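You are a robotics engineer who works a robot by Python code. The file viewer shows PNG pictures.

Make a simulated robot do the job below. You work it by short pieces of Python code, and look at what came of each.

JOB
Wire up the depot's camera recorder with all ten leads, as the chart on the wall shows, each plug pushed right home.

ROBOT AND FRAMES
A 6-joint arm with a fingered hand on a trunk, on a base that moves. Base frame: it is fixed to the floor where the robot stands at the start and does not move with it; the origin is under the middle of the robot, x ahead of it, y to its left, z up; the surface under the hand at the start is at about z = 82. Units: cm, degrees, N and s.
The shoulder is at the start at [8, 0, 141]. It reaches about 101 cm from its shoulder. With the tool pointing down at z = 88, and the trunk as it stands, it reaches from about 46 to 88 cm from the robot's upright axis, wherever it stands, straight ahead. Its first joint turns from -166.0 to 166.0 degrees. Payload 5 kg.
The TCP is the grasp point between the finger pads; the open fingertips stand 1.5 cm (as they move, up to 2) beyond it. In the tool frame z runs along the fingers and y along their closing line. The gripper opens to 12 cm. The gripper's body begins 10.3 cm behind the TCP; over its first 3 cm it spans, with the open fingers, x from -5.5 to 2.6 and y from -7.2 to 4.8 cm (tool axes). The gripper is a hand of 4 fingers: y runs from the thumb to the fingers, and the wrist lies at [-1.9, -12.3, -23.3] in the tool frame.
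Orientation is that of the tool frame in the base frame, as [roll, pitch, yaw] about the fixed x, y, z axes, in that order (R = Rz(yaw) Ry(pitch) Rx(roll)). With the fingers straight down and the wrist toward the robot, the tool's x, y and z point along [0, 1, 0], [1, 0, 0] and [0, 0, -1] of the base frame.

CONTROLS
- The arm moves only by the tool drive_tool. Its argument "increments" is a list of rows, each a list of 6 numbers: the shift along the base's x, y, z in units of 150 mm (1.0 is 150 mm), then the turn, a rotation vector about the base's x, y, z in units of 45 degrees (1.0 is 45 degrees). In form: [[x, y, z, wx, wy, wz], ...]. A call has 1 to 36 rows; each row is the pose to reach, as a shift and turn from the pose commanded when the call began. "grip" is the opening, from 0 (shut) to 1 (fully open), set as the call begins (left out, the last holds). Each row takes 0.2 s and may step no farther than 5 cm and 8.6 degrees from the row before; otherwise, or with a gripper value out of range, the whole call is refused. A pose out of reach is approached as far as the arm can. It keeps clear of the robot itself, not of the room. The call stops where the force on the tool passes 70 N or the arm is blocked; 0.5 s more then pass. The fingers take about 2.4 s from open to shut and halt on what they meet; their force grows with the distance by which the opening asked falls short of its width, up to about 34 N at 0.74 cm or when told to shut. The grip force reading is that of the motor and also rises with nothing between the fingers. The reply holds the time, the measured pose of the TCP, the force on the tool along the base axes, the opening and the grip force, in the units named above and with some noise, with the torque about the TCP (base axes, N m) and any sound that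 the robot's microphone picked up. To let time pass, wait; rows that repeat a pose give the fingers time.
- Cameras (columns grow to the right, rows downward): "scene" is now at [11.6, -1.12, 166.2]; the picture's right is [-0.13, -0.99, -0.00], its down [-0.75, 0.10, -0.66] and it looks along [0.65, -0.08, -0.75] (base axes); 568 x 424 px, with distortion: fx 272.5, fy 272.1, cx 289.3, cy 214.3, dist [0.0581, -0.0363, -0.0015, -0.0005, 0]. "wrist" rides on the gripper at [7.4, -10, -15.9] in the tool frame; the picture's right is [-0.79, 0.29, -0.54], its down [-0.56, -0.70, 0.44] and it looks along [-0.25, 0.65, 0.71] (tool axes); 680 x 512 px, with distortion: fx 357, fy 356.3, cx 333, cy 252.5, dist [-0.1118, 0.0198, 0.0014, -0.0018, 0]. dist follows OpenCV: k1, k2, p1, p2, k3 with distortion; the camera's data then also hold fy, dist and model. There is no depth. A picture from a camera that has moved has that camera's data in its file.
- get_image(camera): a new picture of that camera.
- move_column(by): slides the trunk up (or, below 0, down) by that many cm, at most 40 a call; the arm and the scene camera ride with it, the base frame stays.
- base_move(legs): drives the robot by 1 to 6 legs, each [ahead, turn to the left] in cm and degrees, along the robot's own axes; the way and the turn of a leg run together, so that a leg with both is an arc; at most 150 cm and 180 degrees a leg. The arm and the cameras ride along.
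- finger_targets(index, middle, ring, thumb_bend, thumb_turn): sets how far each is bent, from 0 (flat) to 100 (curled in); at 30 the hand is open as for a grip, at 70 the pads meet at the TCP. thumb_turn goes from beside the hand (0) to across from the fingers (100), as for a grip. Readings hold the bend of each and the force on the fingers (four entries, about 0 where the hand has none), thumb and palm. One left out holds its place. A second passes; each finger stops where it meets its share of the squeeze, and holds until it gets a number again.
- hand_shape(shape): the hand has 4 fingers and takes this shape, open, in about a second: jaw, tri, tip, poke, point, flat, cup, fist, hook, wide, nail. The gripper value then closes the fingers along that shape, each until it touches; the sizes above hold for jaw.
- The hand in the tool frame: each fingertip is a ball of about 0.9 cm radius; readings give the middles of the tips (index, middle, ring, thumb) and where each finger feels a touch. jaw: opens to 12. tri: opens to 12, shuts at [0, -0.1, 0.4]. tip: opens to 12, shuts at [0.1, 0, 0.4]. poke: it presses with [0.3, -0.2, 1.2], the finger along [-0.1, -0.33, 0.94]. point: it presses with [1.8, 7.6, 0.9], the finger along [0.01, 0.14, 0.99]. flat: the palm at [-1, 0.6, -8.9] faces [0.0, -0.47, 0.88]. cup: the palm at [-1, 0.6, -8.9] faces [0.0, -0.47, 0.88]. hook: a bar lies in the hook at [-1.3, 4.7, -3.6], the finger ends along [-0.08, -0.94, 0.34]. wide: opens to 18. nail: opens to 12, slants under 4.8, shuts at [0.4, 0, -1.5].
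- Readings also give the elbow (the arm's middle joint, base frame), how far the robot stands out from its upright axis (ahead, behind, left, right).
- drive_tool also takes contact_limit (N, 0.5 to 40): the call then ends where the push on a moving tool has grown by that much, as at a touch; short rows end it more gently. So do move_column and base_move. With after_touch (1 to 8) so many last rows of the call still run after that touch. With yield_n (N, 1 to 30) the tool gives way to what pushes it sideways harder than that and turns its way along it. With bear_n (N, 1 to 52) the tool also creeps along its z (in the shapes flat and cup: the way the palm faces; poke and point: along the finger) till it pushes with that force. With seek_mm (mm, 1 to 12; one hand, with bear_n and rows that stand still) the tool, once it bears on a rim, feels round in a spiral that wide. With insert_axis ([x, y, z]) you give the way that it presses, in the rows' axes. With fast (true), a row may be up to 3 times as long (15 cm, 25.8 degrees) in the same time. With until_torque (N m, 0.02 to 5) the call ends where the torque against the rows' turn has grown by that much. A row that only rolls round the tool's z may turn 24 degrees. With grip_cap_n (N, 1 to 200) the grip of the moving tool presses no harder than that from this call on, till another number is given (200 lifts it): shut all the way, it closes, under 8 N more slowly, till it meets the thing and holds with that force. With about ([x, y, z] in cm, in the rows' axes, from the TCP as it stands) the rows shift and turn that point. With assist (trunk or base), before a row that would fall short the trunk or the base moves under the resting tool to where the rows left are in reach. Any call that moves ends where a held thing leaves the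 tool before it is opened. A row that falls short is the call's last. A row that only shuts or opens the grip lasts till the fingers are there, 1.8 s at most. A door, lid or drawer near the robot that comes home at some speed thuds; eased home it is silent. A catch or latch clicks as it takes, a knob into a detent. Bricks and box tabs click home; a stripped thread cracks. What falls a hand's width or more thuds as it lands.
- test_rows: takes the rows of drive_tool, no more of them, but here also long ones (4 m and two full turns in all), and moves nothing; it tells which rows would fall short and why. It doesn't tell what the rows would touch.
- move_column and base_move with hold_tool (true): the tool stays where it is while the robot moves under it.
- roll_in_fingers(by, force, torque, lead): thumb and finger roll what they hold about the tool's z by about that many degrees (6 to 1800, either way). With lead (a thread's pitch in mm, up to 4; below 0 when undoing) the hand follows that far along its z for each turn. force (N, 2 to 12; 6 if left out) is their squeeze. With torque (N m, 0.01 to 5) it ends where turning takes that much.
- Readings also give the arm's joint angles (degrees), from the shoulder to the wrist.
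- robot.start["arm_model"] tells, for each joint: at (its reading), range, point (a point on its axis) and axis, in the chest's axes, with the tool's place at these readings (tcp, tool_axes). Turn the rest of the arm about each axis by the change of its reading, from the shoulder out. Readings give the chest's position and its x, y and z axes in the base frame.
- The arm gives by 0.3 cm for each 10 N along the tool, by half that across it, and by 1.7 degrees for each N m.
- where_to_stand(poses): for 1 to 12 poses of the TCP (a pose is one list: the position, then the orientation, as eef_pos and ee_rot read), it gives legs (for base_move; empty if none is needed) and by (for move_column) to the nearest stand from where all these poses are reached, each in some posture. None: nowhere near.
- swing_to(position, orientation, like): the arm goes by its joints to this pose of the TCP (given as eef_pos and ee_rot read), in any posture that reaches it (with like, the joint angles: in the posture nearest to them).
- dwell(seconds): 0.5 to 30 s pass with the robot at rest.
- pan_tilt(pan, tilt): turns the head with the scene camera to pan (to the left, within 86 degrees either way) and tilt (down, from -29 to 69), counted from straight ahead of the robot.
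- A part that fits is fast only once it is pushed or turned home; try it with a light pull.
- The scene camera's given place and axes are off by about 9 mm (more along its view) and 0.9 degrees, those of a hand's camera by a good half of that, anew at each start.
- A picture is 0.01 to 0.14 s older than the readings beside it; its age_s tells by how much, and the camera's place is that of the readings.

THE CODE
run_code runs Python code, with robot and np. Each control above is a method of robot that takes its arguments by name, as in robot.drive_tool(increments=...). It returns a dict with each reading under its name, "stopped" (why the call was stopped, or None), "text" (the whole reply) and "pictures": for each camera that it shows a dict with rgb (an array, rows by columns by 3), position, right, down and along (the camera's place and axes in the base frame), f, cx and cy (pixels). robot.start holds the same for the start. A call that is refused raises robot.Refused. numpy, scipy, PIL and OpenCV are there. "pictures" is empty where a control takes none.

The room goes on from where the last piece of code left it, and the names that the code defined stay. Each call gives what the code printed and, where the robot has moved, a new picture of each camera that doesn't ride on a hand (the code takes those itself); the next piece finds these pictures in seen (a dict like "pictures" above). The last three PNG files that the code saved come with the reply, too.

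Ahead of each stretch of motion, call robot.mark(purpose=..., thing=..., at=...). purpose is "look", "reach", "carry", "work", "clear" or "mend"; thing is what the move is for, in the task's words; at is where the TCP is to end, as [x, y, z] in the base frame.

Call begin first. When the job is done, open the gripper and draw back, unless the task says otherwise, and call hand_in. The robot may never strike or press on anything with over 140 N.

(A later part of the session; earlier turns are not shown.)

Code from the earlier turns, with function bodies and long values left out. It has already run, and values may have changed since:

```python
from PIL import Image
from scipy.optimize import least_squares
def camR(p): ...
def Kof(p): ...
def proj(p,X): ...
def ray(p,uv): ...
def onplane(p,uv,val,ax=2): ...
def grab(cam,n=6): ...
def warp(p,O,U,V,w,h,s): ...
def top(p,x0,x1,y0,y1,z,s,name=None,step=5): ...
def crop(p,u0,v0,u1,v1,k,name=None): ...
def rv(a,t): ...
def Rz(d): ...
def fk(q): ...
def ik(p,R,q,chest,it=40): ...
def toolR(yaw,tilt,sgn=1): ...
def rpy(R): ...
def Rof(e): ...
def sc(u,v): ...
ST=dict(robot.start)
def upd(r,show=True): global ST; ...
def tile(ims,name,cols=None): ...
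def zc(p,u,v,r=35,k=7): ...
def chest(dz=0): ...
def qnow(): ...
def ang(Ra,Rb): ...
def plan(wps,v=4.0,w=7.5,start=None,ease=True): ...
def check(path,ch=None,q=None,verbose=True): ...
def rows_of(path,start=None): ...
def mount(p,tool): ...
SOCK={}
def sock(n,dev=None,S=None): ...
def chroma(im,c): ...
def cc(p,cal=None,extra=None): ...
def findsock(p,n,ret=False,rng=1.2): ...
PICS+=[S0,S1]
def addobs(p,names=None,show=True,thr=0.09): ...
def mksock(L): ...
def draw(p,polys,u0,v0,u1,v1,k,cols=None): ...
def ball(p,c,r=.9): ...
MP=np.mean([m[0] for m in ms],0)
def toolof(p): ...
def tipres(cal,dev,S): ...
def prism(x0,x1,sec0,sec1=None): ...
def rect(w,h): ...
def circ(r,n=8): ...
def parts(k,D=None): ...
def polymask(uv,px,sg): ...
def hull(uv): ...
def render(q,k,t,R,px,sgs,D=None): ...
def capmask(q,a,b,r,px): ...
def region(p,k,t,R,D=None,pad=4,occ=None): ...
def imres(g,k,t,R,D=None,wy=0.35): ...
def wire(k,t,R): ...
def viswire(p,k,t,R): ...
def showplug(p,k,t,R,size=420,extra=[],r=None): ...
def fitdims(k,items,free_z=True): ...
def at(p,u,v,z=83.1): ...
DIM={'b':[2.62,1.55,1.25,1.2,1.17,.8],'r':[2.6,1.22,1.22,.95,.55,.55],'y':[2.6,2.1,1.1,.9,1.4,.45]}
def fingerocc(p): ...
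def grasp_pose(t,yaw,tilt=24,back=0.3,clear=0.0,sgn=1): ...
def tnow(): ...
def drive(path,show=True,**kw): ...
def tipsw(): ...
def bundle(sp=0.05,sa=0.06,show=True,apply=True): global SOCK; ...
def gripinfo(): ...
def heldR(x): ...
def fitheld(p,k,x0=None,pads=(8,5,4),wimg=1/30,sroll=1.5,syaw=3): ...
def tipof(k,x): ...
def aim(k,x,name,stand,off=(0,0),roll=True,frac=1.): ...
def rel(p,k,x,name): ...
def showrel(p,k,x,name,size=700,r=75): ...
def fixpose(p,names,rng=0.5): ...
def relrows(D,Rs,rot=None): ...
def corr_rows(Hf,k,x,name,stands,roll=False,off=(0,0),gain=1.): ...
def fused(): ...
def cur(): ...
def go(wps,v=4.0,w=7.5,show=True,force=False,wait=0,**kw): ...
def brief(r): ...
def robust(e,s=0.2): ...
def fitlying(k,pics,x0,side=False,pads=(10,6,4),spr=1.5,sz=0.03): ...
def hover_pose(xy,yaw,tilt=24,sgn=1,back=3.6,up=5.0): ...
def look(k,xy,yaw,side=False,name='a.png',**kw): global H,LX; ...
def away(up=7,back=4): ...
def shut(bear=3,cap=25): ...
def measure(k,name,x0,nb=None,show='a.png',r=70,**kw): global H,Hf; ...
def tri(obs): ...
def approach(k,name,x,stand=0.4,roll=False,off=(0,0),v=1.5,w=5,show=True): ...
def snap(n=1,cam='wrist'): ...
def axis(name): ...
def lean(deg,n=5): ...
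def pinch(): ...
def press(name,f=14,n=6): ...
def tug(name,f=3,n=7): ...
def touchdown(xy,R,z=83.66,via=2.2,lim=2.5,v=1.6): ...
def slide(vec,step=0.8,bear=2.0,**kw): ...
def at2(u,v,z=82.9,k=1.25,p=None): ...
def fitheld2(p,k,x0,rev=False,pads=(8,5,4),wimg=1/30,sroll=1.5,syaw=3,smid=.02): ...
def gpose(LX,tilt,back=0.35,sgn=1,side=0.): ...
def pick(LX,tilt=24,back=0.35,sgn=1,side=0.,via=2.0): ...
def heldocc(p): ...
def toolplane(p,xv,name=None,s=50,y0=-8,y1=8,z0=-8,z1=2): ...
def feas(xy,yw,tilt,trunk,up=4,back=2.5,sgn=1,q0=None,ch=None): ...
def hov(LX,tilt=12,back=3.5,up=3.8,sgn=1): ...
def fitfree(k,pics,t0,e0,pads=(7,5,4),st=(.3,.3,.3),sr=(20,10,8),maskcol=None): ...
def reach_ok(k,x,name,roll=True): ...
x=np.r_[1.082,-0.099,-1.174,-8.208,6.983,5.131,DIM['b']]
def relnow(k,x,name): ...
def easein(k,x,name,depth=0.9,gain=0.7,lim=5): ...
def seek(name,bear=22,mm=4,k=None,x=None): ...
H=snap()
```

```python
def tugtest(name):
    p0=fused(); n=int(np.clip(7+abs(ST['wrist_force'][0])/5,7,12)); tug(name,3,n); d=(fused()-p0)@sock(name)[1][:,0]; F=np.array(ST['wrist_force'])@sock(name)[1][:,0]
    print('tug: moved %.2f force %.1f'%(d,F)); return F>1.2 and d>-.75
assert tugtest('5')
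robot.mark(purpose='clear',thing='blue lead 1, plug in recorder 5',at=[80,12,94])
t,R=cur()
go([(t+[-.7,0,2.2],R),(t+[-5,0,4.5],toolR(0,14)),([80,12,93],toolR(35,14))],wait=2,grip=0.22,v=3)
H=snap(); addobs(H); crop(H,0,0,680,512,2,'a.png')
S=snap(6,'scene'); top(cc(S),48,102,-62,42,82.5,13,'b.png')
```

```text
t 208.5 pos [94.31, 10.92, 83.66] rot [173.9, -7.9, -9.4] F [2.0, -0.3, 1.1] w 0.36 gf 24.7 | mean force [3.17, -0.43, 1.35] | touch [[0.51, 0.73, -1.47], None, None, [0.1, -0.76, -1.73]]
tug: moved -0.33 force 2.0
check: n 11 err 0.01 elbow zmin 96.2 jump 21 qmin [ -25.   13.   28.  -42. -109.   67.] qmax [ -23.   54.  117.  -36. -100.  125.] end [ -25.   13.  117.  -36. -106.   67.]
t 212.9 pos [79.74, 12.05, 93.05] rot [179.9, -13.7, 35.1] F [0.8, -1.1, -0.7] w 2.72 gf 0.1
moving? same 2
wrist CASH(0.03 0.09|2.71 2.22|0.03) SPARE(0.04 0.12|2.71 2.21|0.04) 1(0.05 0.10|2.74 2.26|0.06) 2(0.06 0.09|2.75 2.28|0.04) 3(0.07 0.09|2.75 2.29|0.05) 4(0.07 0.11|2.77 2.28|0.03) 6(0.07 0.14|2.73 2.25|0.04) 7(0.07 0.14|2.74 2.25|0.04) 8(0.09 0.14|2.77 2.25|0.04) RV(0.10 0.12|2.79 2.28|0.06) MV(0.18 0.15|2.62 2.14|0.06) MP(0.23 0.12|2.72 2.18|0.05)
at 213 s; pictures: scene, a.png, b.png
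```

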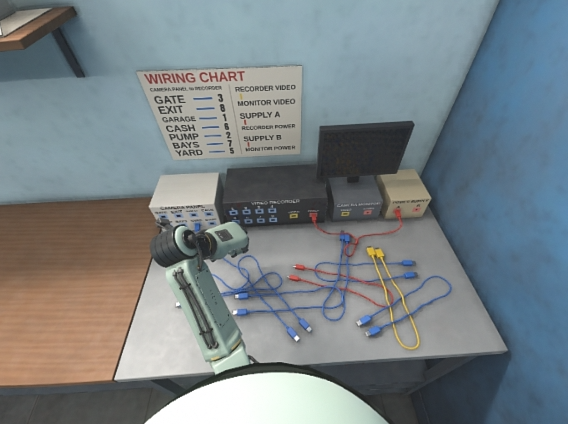

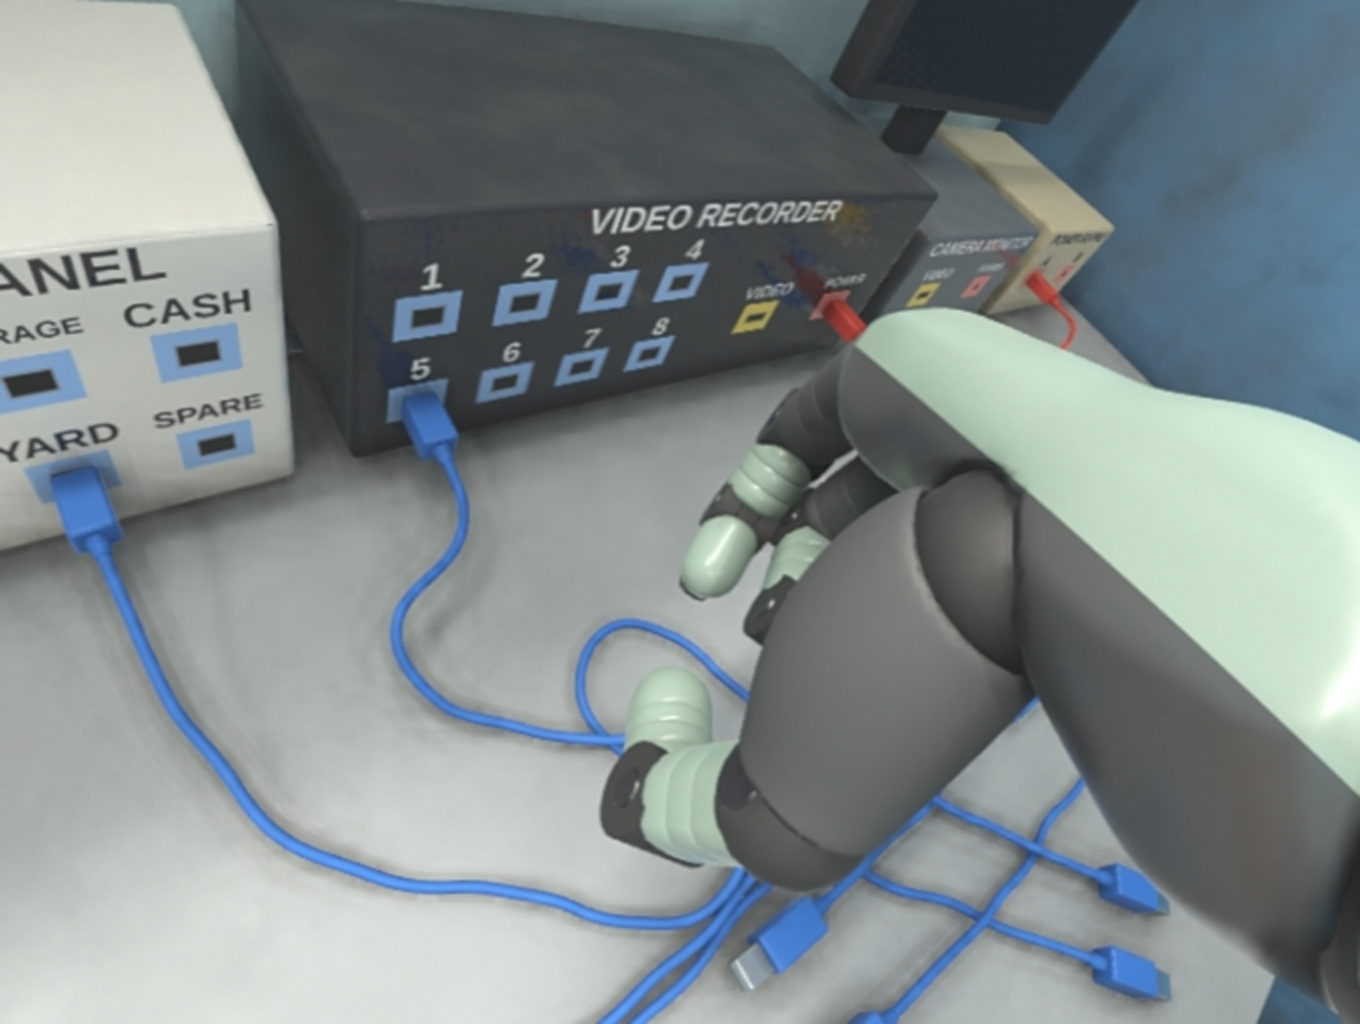

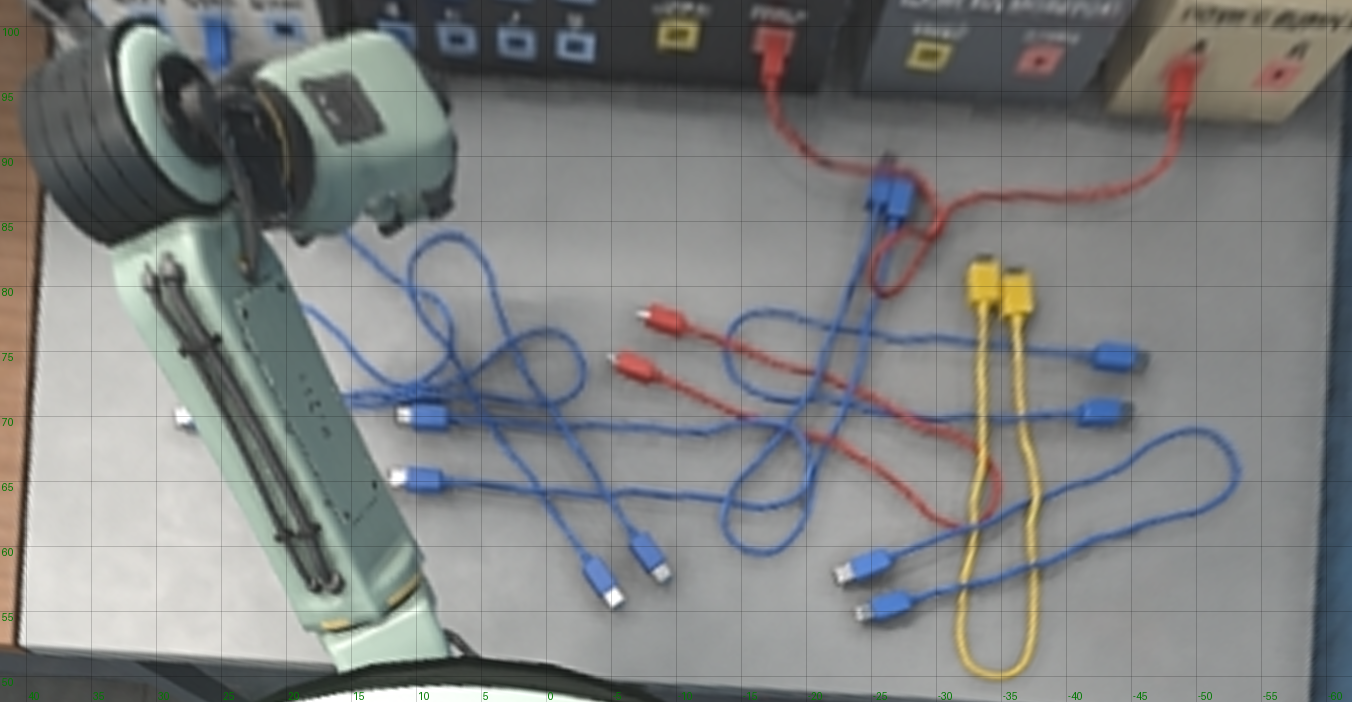

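```python
def seated(p,name,k,size=420):
    c,Rs=sock(name); L=DIM[k][0]
    def pose(x): R=Rs@Rof(x[3:6]); return c+Rs@x[:3]-R[:,0]*L/2,R
    x=np.zeros(6); D=list(DIM[k]); D[3]=0.02
    for pad in (5,3):
        g=region(p,k,*pose(x),D=D,pad=pad,occ=heldocc(p) if p['cam']=='wrist' else None)
        x=least_squares(lambda x:np.r_[robust(imres(g,k,*pose(x),D=D).ravel()/30),x/[.5,.04,.04,2,3,3]],x,x_scale=[.1,.1,.1,2,2,2],max_nfev=14).x
    print(name,'gap %.2f'%-x[0],x[1:]); t,R=pose(x); q=cc(p); u,v=proj(q,t); r=int(3.0*q['f']/np.linalg.norm(t-q['position']))+4; h,w=p['rgb'].shape[:2]; u=int(np.clip(u,r,w-r)); v=int(np.clip(v,r,h-r))
    return draw(p,viswire(p,k,t,R)[:3],u-r,v-r,u+r,v+r,size/(2*r))
Hf=fixpose(H,['CASH','SPARE','1','2','3','4','6','7','8'])
tile([seated(Hf,'YARD','b'),seated(Hf,'5','b')],'c.png')
robot.mark(purpose='reach',thing='blue lead 2 (pair under the red cord)',at=[84,-23,84])
go([([78,-5,91],toolR(10,13)),([79.5,-22,87],toolR(-10,12))])
H=snap(); Hf=fixpose(H,['MV','MP']); crop(H,0,0,680,512,1.5,'a.png'); top(cc(Hf),74,96,-40,-14,83.2,38,'b.png',2)
```

```text
fix ['CASH', 'SPARE', '1', '2', '3', '4', '6', '7', '8'] [ 0.039  0.013  0.005  0.014 -0.012  0.003] cam-eef [ 0.028 -0.015 -0.096]
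YARD gap 0.35 [-0.014 -0.011  0.56  -1.772  3.976]
5 gap 0.31 [ 0.018 -0.014 -0.676 -1.117 -1.778]
check: n 10 err 0.00 elbow zmin 95.5 jump 5 qmin [ -24.   10.  102.  -39. -109.   68.] qmax [  11.   16.  119.  -36. -102.   80.] end [  11.   16.  102.  -38. -102.   80.]
t 215.3 pos [79.58, -21.89, 87.24] rot [179.8, -12.2, -10.0] F [-0.4, -0.5, 0.7] w 2.72 gf 0.0
moving? same 2
fix ['MV', 'MP'] [-0.024  0.008 -0.029  0.012  0.012 -0.002] cam-eef [0.208 0.014 0.01 ]
at 215 s; pictures: scene, c.png, a.png, b.png
```

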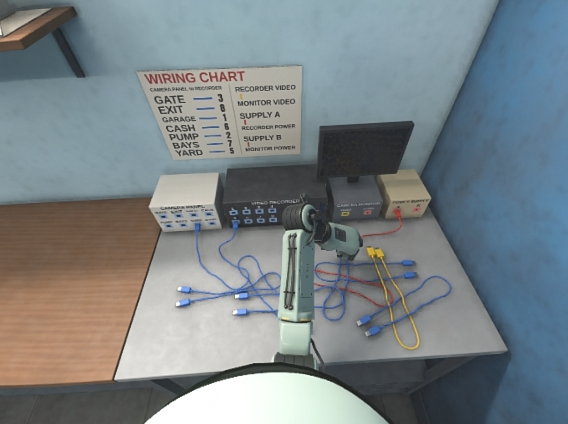

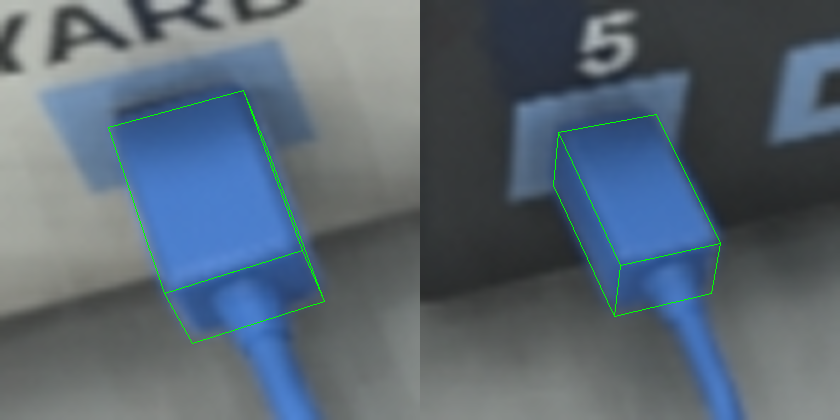

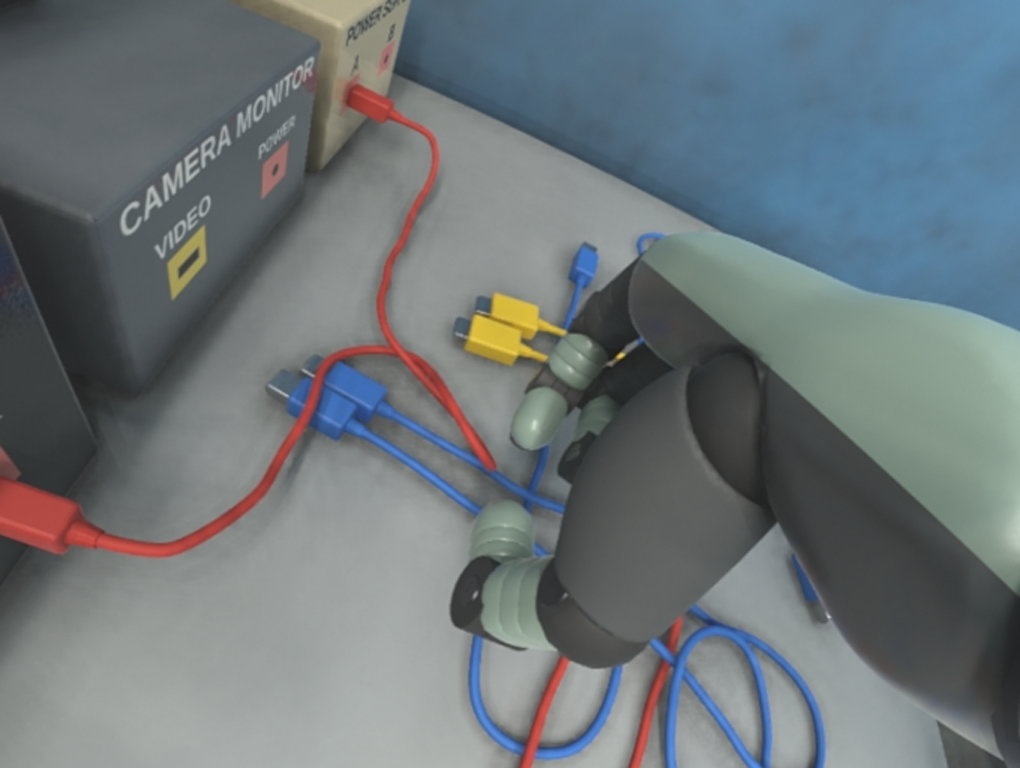

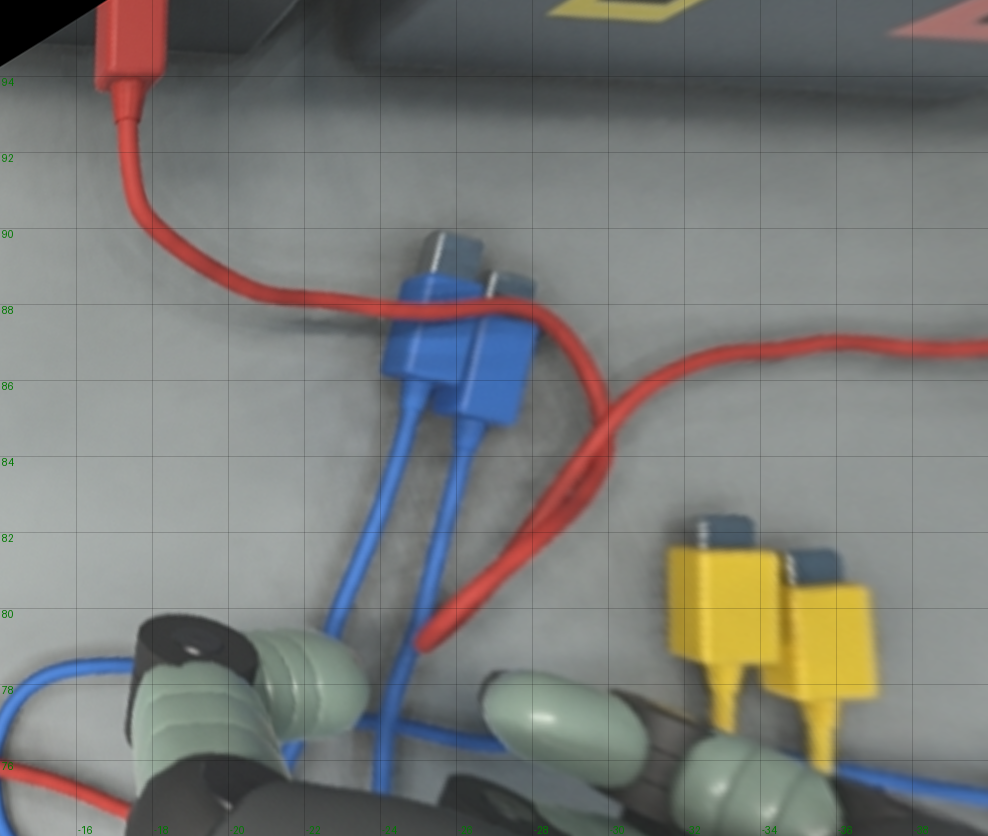

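```python
def pic(t0,t1): return [p for p in PICS if p['cam']=='wrist' and t0<=p.get('t',0)<=t1][-1]
Hsave=H; ims=[]
for p,n,k,nb in ((pic(176,176.5),'YARD','b',['BAYS','GARAGE','EXIT','CASH','PUMP']),(pic(178.4,178.9),'YARD','b',['BAYS','EXIT','CASH']),(pic(114,114.5),'RP','r',['RV']),(pic(102,102.5),'RP','r',['RV'])):
    q=fixpose(p,nb); ims.append(seated(q,n,k,480))
    c,Rs=sock(n); ims.append(Image.fromarray(warp(cc(q),c+Rs@[1.5,3,0.4],-Rs[:,1],-Rs[:,0],6,6,80)))
tile(ims,'a.png',4)
```

```text
fix ['BAYS', 'GARAGE', 'EXIT', 'CASH', 'PUMP'] [-0.031 -0.016  0.031  0.003  0.001  0.013] cam-eef [0.09  0.011 0.017]
YARD gap 0.31 [-0.019 -0.004 -2.168 -0.183  4.445]
fix ['BAYS', 'EXIT', 'CASH'] [-0.034 -0.012 -0.018 -0.003  0.017  0.001] cam-eef [ 0.029 -0.129  0.099]
YARD gap 0.33 [-0.011  0.001 -0.849  1.186  3.936]
fix [] [0. 0. 0. 0. 0. 0.] cam-eef [ 0.027 -0.085  0.065]
RP gap 0.21 [-0.065 -0.001 -2.444  1.626  3.054]
fix ['RV'] [ 0.055  0.007  0.008  0.    -0.006  0.002] cam-eef [-0.054 -0.104 -0.013]
RP gap 0.28 [-0.007 -0.011 -1.578  1.2    3.347]
at 215 s; pictures: a.png
```

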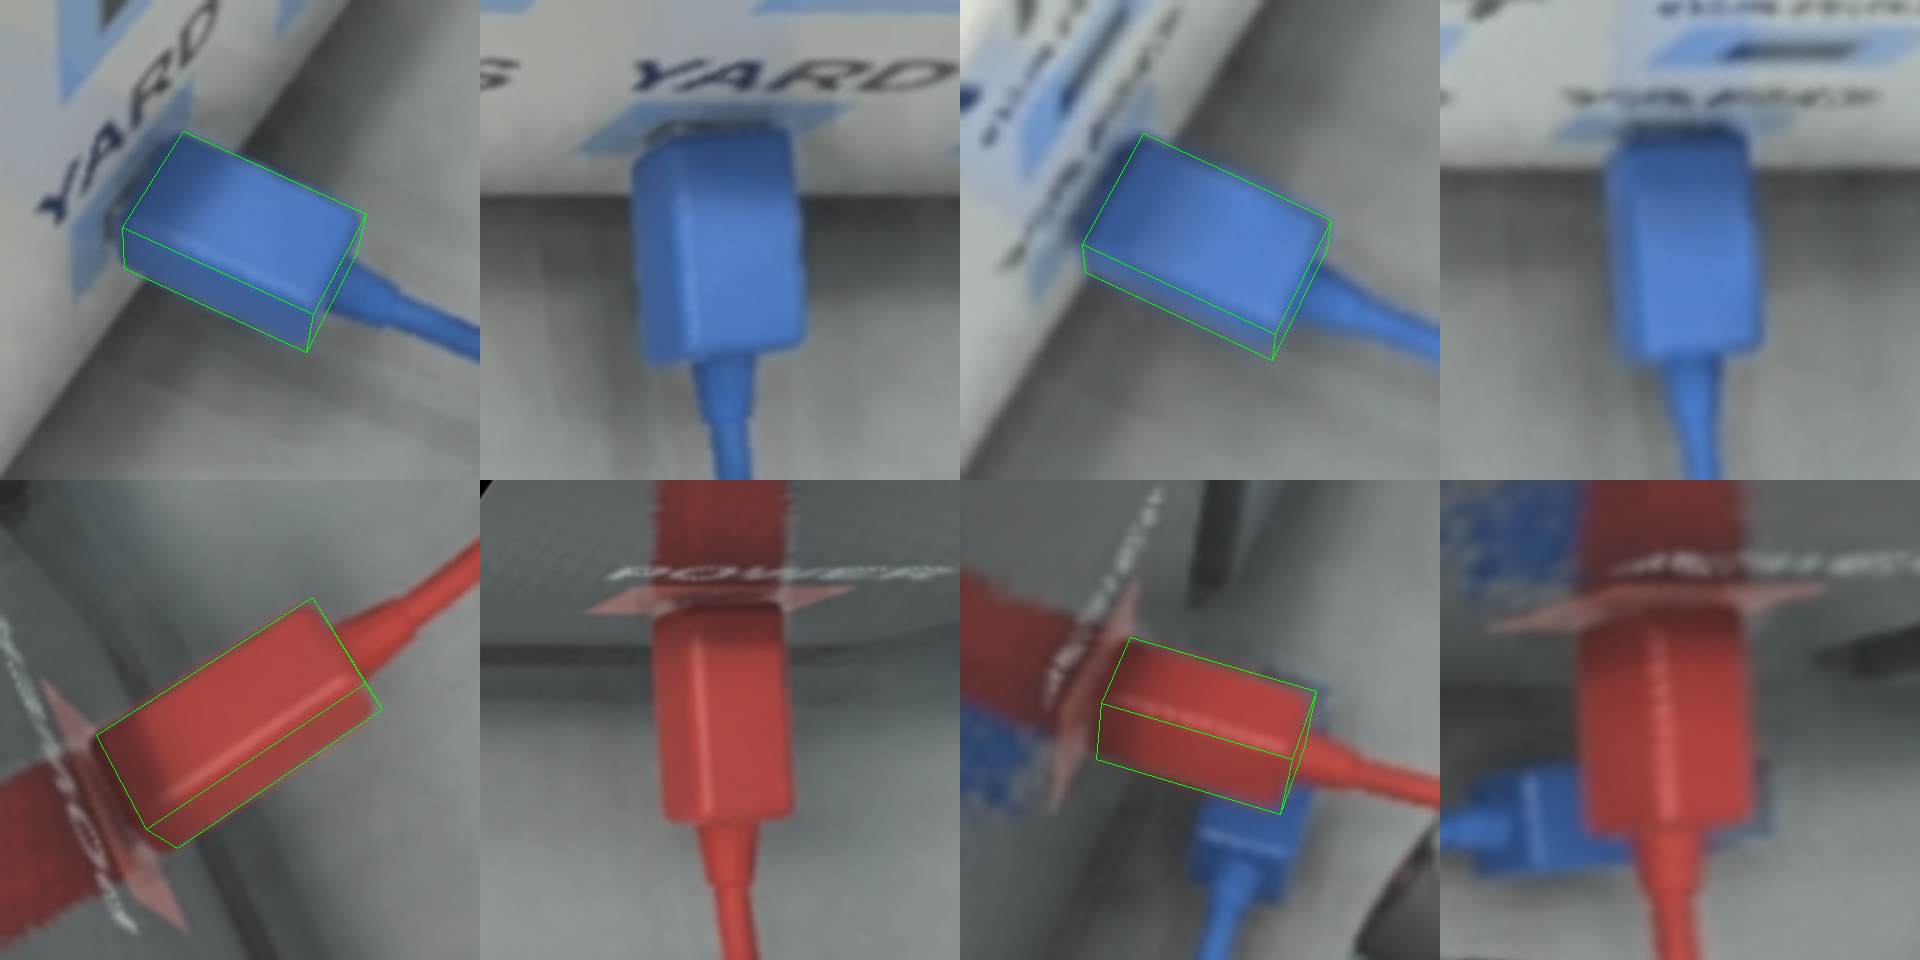

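```python
H=Hsave
robot.mark(purpose='reach',thing='blue lead 2, left plug, parted from its twin',at=[82.5,-18,81.4])
R=toolR(-14,9); idx=np.array([0.48,2.35,-1.54])
ball=np.array([82.6,-24.95,83.0]); T=ball-R@idx; print(T)
touchdown(T[:2],R,z=T[2],via=2.0)
assert abs(cur()[0][2]-T[2])<.35
slide([0,5.0,0],step=.7,bear=1.5)
H=snap(); Hf=fixpose(H,['MV','MP']); crop(H,0,0,680,512,1.3,'a.png'); top(cc(Hf),74,96,-36,-10,83.2,34,'b.png',2)
```

```text
[ 82.942 -22.613  81.404]
t 219.1 pos [82.91, -22.7, 81.85] rot [-179.8, -8.8, -14.0] F [-0.1, -0.2, 2.3] w 2.6 gf 0.1 | STOP stopped in row 8: the force on the tool changed by as much as was asked; the commanded pos
off [-0.027 -0.055  0.431]
Traceback (most recent call last):
  File "code71", line 7, in <module>
    assert abs(cur()[0][2]-T[2])<.35
           ^^^^^^^^^^^^^^^^^^^^^^^^^
AssertionError
at 219 s; pictures: scene
```

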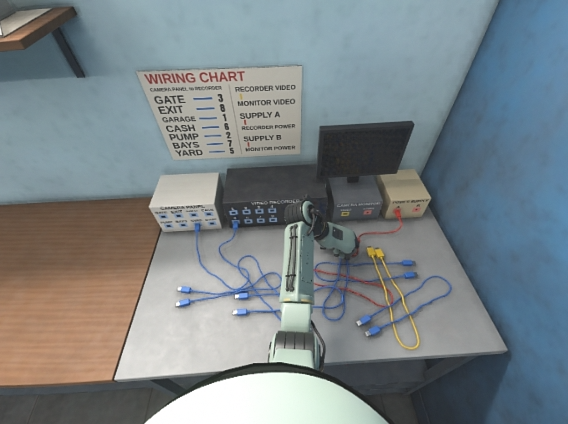

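```python
H=snap(); print(ST['finger forces'],ST['ft_torque'],ST.get('touch')); crop(H,160,140,480,440,4,'a.png')
```

```text
moving? same 1
[0.1, 0.0, 0.1, 0.0, 0.0, 0.0] [-0.07, 0.01, 0.0] None
at 219 s; pictures: a.png
```

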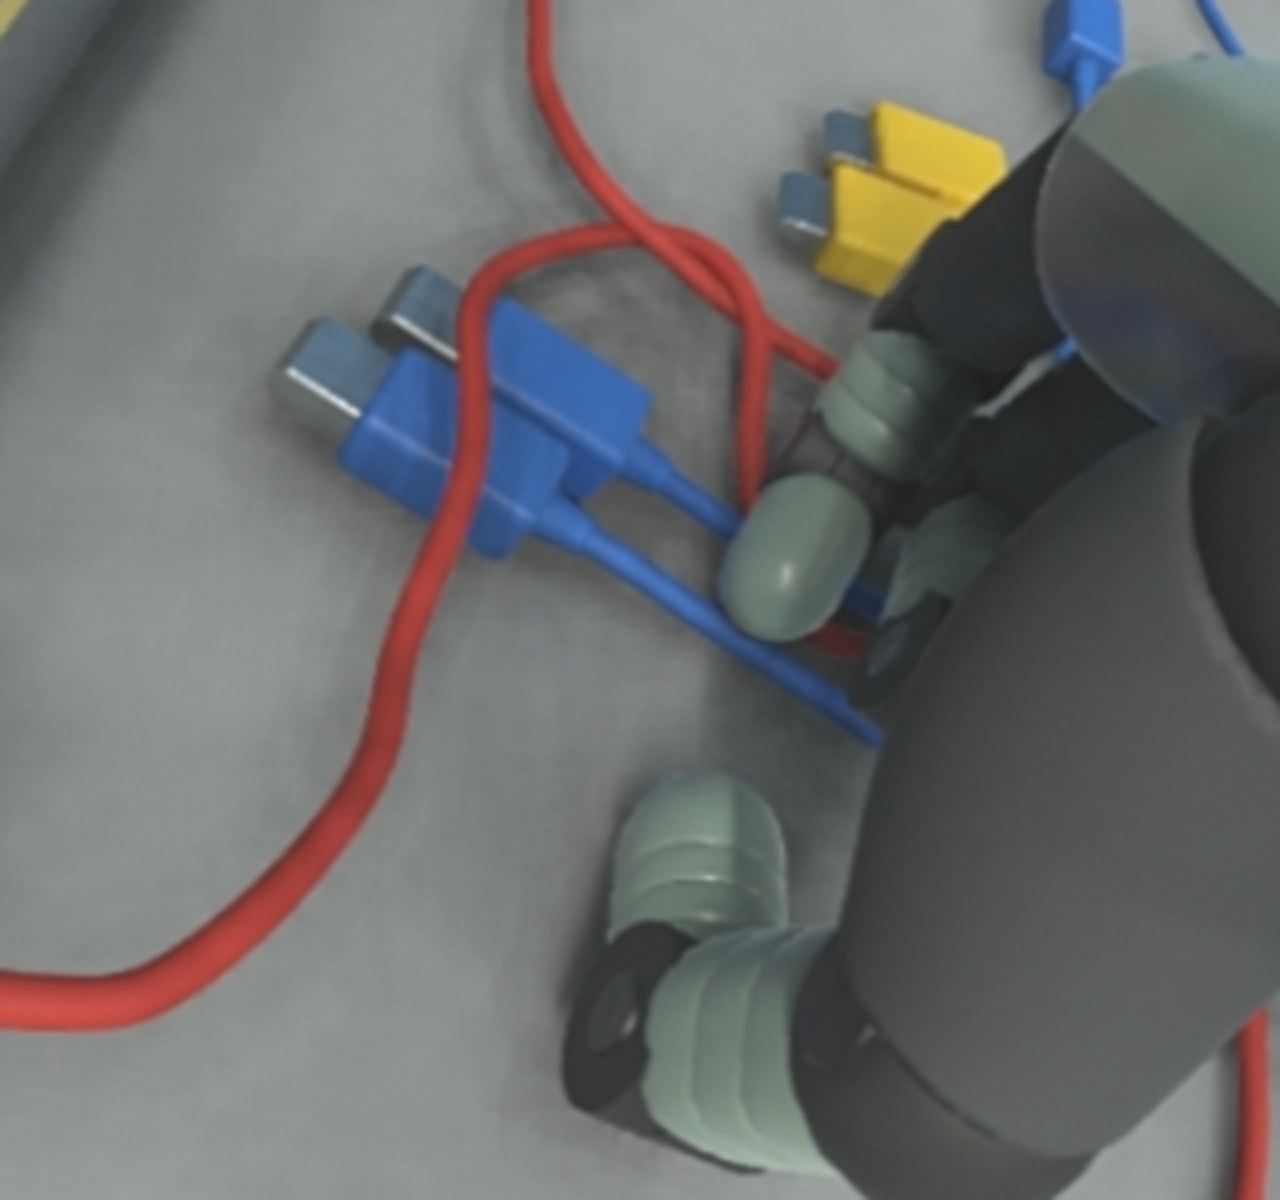

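```python
rows=[[0,v/15,0,0,0,0] for v in (.15,.3,.45,.6,.8,1.1,1.5,2,2.6,3.3,4,4.7,5.2)]
upd(robot.drive_tool(increments=rows,bear_n=2.0,insert_axis=[0,0,-1]))
H=snap(); Hf=fixpose(H,['MV','MP']); crop(H,100,100,500,460,3,'a.png')
```

```text
t 222.2 pos [82.87, -17.47, 81.71] rot [-179.8, -8.9, -14.0] F [0.1, 0.5, 2.1] w 2.63 gf 0.1
moving? same 1
fix ['MV', 'MP'] [-0.024 -0.039  0.035  0.006 -0.015 -0.017] cam-eef [ 0.134 -0.027  0.018]
at 222 s; pictures: scene, a.png
```

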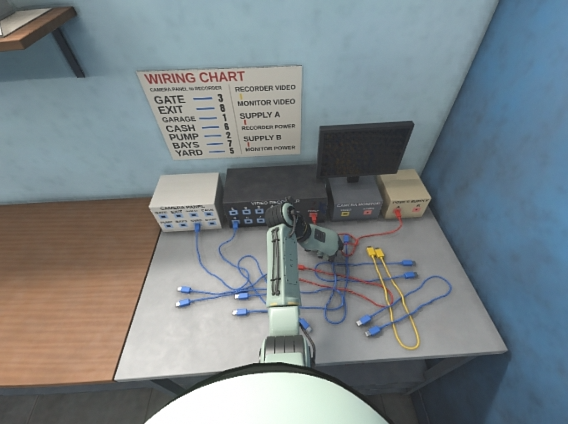

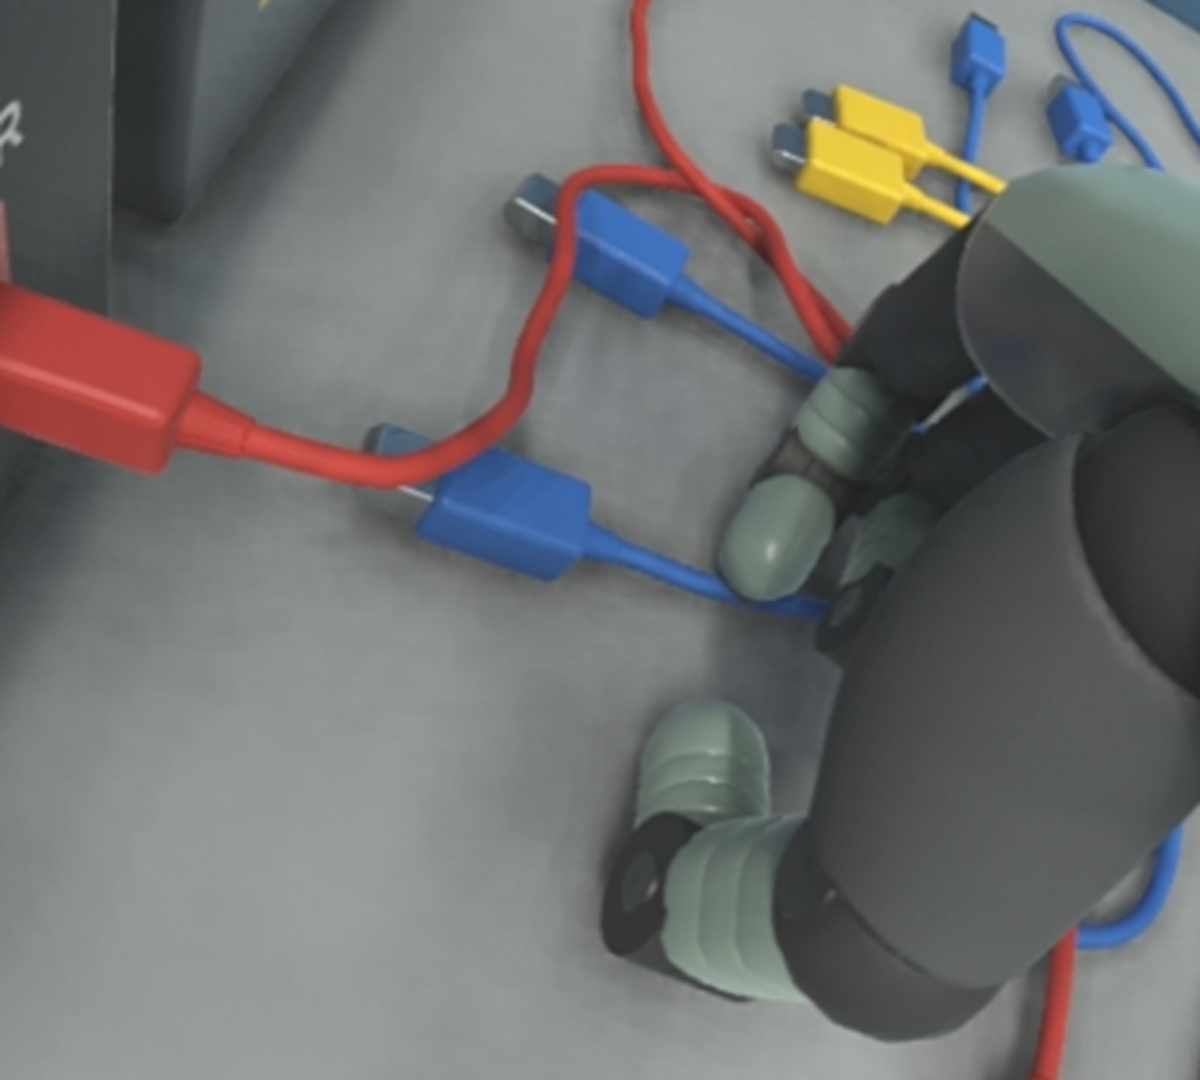

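```python
slide([0.3,7.0,0],step=.8,bear=1.5)
t,R=cur(); go([(t+[0,-.6,1.0],R),(t+[.3,-1.6,3.6],toolR(2,12))],v=1.5)
H=snap(); crop(H,0,0,680,512,1.5,'a.png')
```

```text
t 224.7 pos [83.24, -10.6, 81.68] rot [-179.8, -8.9, -14.0] F [0.2, 0.3, 0.8] w 2.64 gf 0.1
check: n 4 err 0.01 elbow zmin 96.8 jump 7 qmin [  -3.   16.   87.  -40. -107.   80.] qmax [  0.  21.  99. -37. -99.  97.] end [  0.  16.  99. -37. -99.  80.]
t 226.0 pos [83.45, -12.3, 85.32] rot [179.9, -12.0, 2.0] F [-0.1, 0.3, -0.4] w 2.62 gf 0.1
at 226 s; pictures: scene, a.png
```

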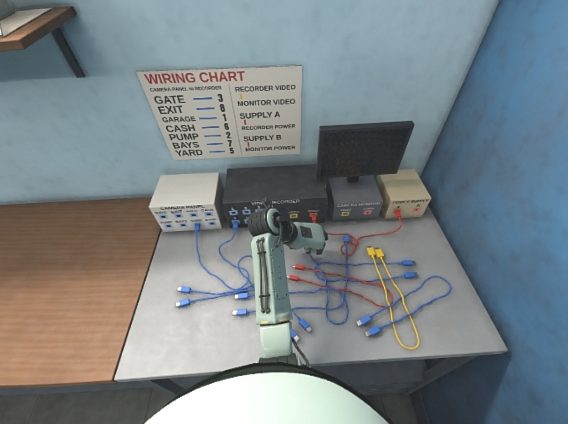

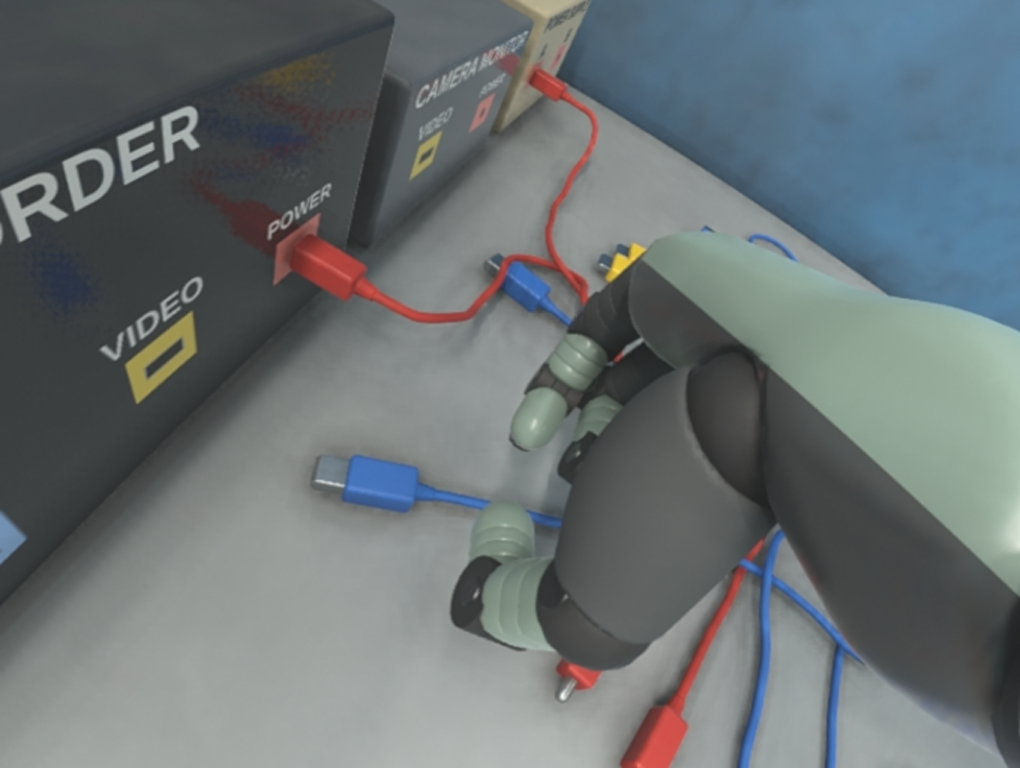

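```python
Hf=fixpose(H,['RV','MV']); xy=at2(381,483,k=1.5); LX,(t,R),c_=fitlying('b',[Hf],[*xy,18]); print(LX,c_); im0=showplug(Hf,'b',t,R,500)
def npick(LX,tilt=12,back=0.45,rise=0.0,side=0.,via=2.0,dyaw=0,grip=None,shutit=True,sgn=1):
    L=np.array(LX[:3],float); gp,gR=gpose(L,tilt,back,sgn,side); G=gp+gR@[0.37,0.04,-1.53]; gR=toolR(L[2]+dyaw,tilt,sgn); gp=G-gR@[0.37,0.04,-1.53]+[0,0,-.2+rise]
    st=cur(); d=Rz(L[2])[:,0]
    path=plan([(gp+[0,0,via]-.15*via*d,gR),(gp+[0,0,.55],gR)],v=1.6,w=6,start=st,ease=False); assert check(path,verbose=False)[0]<.3
    path+=[(gp+[0,0,z],gR) for z in ((.3,.1,0,0) if rise>.1 else (.35,.2,.08,-.04,-.16,-.28,-.4))]
    kw={} if grip is None else {'grip':grip}
    r=upd(robot.drive_tool(increments=[[float(v) for v in row] for row in rows_of(path,st)],contact_limit=2.5,**kw)); off=cur()[0]-gp; print('off',off)
    if off[2]>.3 or np.linalg.norm(off[:2])>.45: print('NOT shutting'); return False
    if shutit:
        kw=dict(bear_n=2.5,insert_axis=[0,0,-1]) if rise<=.1 else {}
        upd(robot.drive_tool(increments=[[0]*6]*4,grip=0,grip_cap_n=25,**kw)); print(ST['fingertips'][0],ST['fingertips'][3])
    return True
def prepose(name,stand=8,up=.6,tilt=12):
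    c,Rs=sock(name); Rb=toolR(-3.3,tilt); return c-stand*Rs[:,0]+[0,0,up]-Rb@[.37,0,-1.53],Rb
X0=[.9,-.1,-1.1,-12,0,0]
robot.mark(purpose='reach',thing='blue lead 2, first plug',at=[float(LX[0]),float(LX[1]),81.6])
if npick(LX,rise=.25):
    robot.mark(purpose='carry',thing='blue lead 2, first plug to recorder 6',at=[94,6.5,84.2])
    t,R=cur(); pre,Rb=prepose('6',8.5)
    go([(t+[-.5,.5,2.2],R),([86.5,-3,86],toolR(8,12)),(pre,Rb)],v=2.5,contact_limit=None) if False else go([(t+[-.5,.5,2.2],R),([86.5,-3,86],toolR(8,12)),(pre,Rb)],v=2.5)
    x=measure('b','6',X0,sroll=6,syaw=10)
    S=snap(6,'scene'); top(cc(S),48,102,-62,42,82.5,11,'b.png')
```

```text
fix ['RV', 'MV'] [ 0.02   0.051  0.016 -0.016 -0.003  0.003] cam-eef [0.068 0.052 0.048]
[ 87.702 -11.382  18.819   0.001  -0.517  -2.659] 2.256214353324387
t 229.3 pos [87.26, -11.42, 81.56] rot [179.9, -12.1, 18.9] F [-0.9, -0.2, 0.6] w 2.68 gf 0.1
off [-0.027  0.045 -0.054]
t 231.4 pos [87.23, -11.43, 81.54] rot [180.0, -12.1, 18.8] F [-1.4, 0.1, 0.3] w 0.82 gf 24.9 | mean force [-0.94, -0.5, 0.67] | touch [[0.34, 0.7, -1.2], None, None, [0.44, -0.91, -1.41]]
[0.66, 1.3, -1.47] [0.19, -1.62, -1.67]
check: n 10 err 0.00 elbow zmin 96.7 jump 5 qmin [ -21.   15.   78.  -41. -108.   69.] qmax [  2.  28.  98. -30. -86. 105.] end [ -21.   28.   78.  -40. -108.  105.]
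t 234.0 pos [87.9, 7.15, 84.47] rot [179.9, -12.1, -3.3] F [-0.3, 0.2, -0.9] w 0.82 gf 24.9 | touch [[0.3, 0.68, -1.05], None, None, [0.26, -0.81, -1.32]]
fix ['6', '2', '3', '4', '7', '8', 'RV'] [-0.051 -0.024  0.078 -0.018 -0.009  0.001] cam-eef [ 0.137 -0.002  0.012]
held [  0.625  -0.067  -0.758 -14.32    4.552   2.823] dims [2.65 1.53 1.24 1.22] rms 2.3 | tip rel [-5.606  0.355 -0.159] ang [2.946 1.965 4.558]
at 235 s; pictures: scene, a.png, b.png
```

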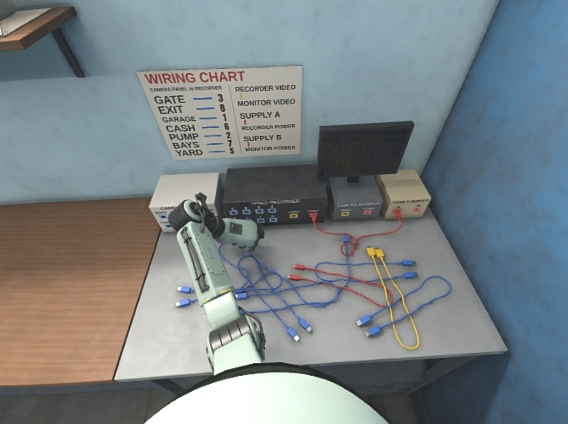

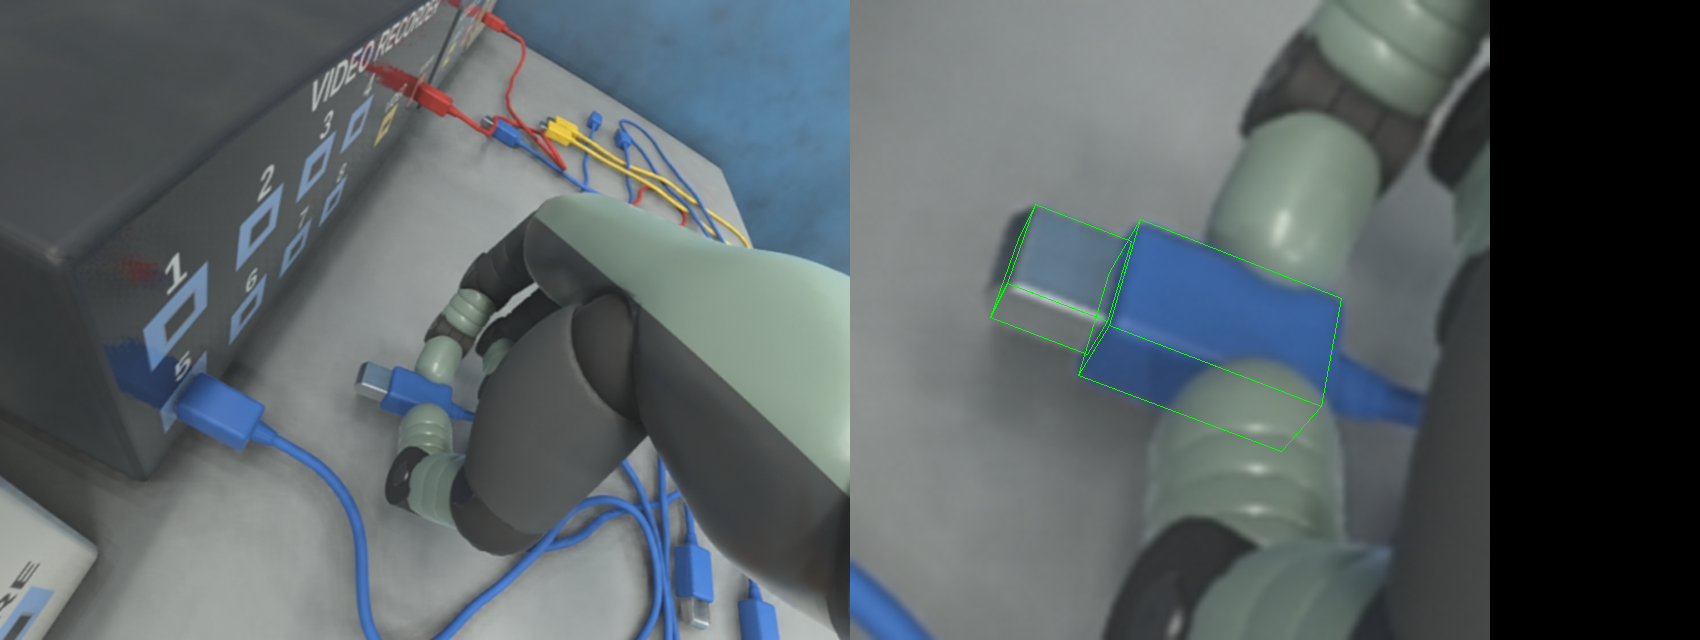

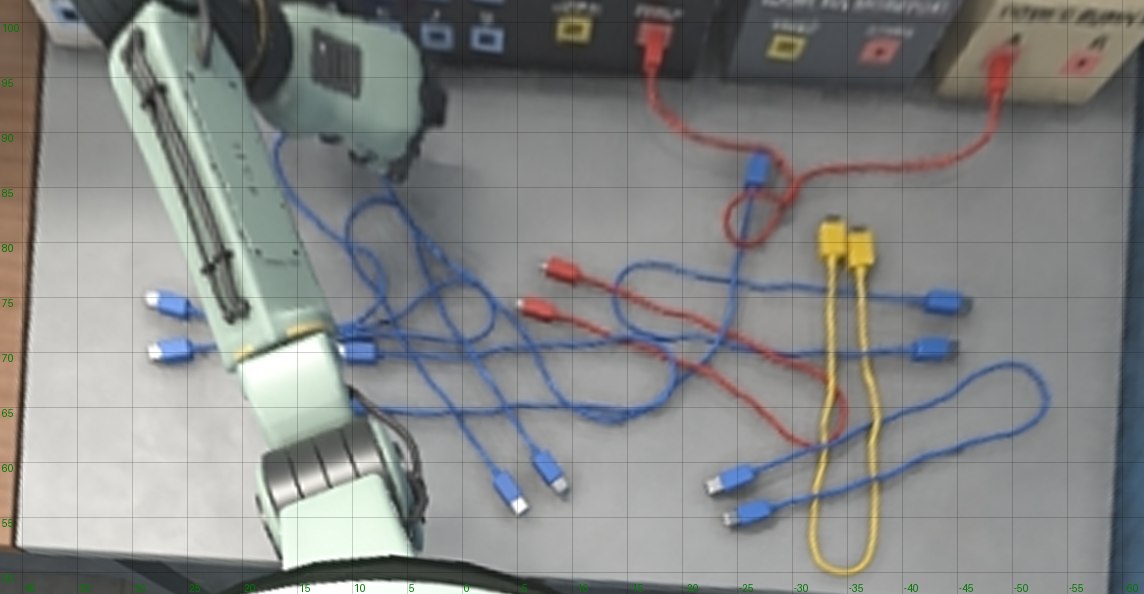

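```python
TOPZ={'P':95.5,'R':95.5,'M':93.0,'S':93.0}
def vis_stand(k,x,name,roll=True):
    gp,gR=aim(k,x,name,0,roll=roll); c,Rs=sock(name); cam=Rs.T@(gp+gR@MP-c); top_=TOPZ[SOCK[name][0]]-c[2]
    return float(max(0.9,cam[0]*top_/cam[2]+0.35))
def finalize(k,x,name,roll=True,**kw):
    assert reach_ok(k,x,name,roll)
    s=vis_stand(k,x,name,roll); print('stand',round(s,2)); approach(k,name,x,s,roll=roll)
    return measure(k,name,x,r=60,**kw)
x=finalize('b',x,'6',sroll=6,syaw=10)
```

```text
deep reach [ -19.   42.   53.  -42. -100.  116.] 0.00
stand 1.0
t 236.0 pos [92.54, 6.64, 84.53] rot [177.2, -14.0, -7.1] F [0.3, 0.2, -0.7] w 0.83 gf 24.5 | touch [[0.36, 0.69, -1.08], None, None, [0.26, -0.94, -1.37]]
moving? same 0
fix [] [0. 0. 0. 0. 0. 0.] cam-eef [ 0.039 -0.042  0.104]
held [  0.664  -0.127  -0.84  -14.051   5.193   2.346] dims [2.65 1.53 1.24 1.22] rms 2.2 | tip rel [-0.933  0.019  0.051] ang [-0.415  0.039  0.709]
at 236 s; pictures: scene, a.png
```

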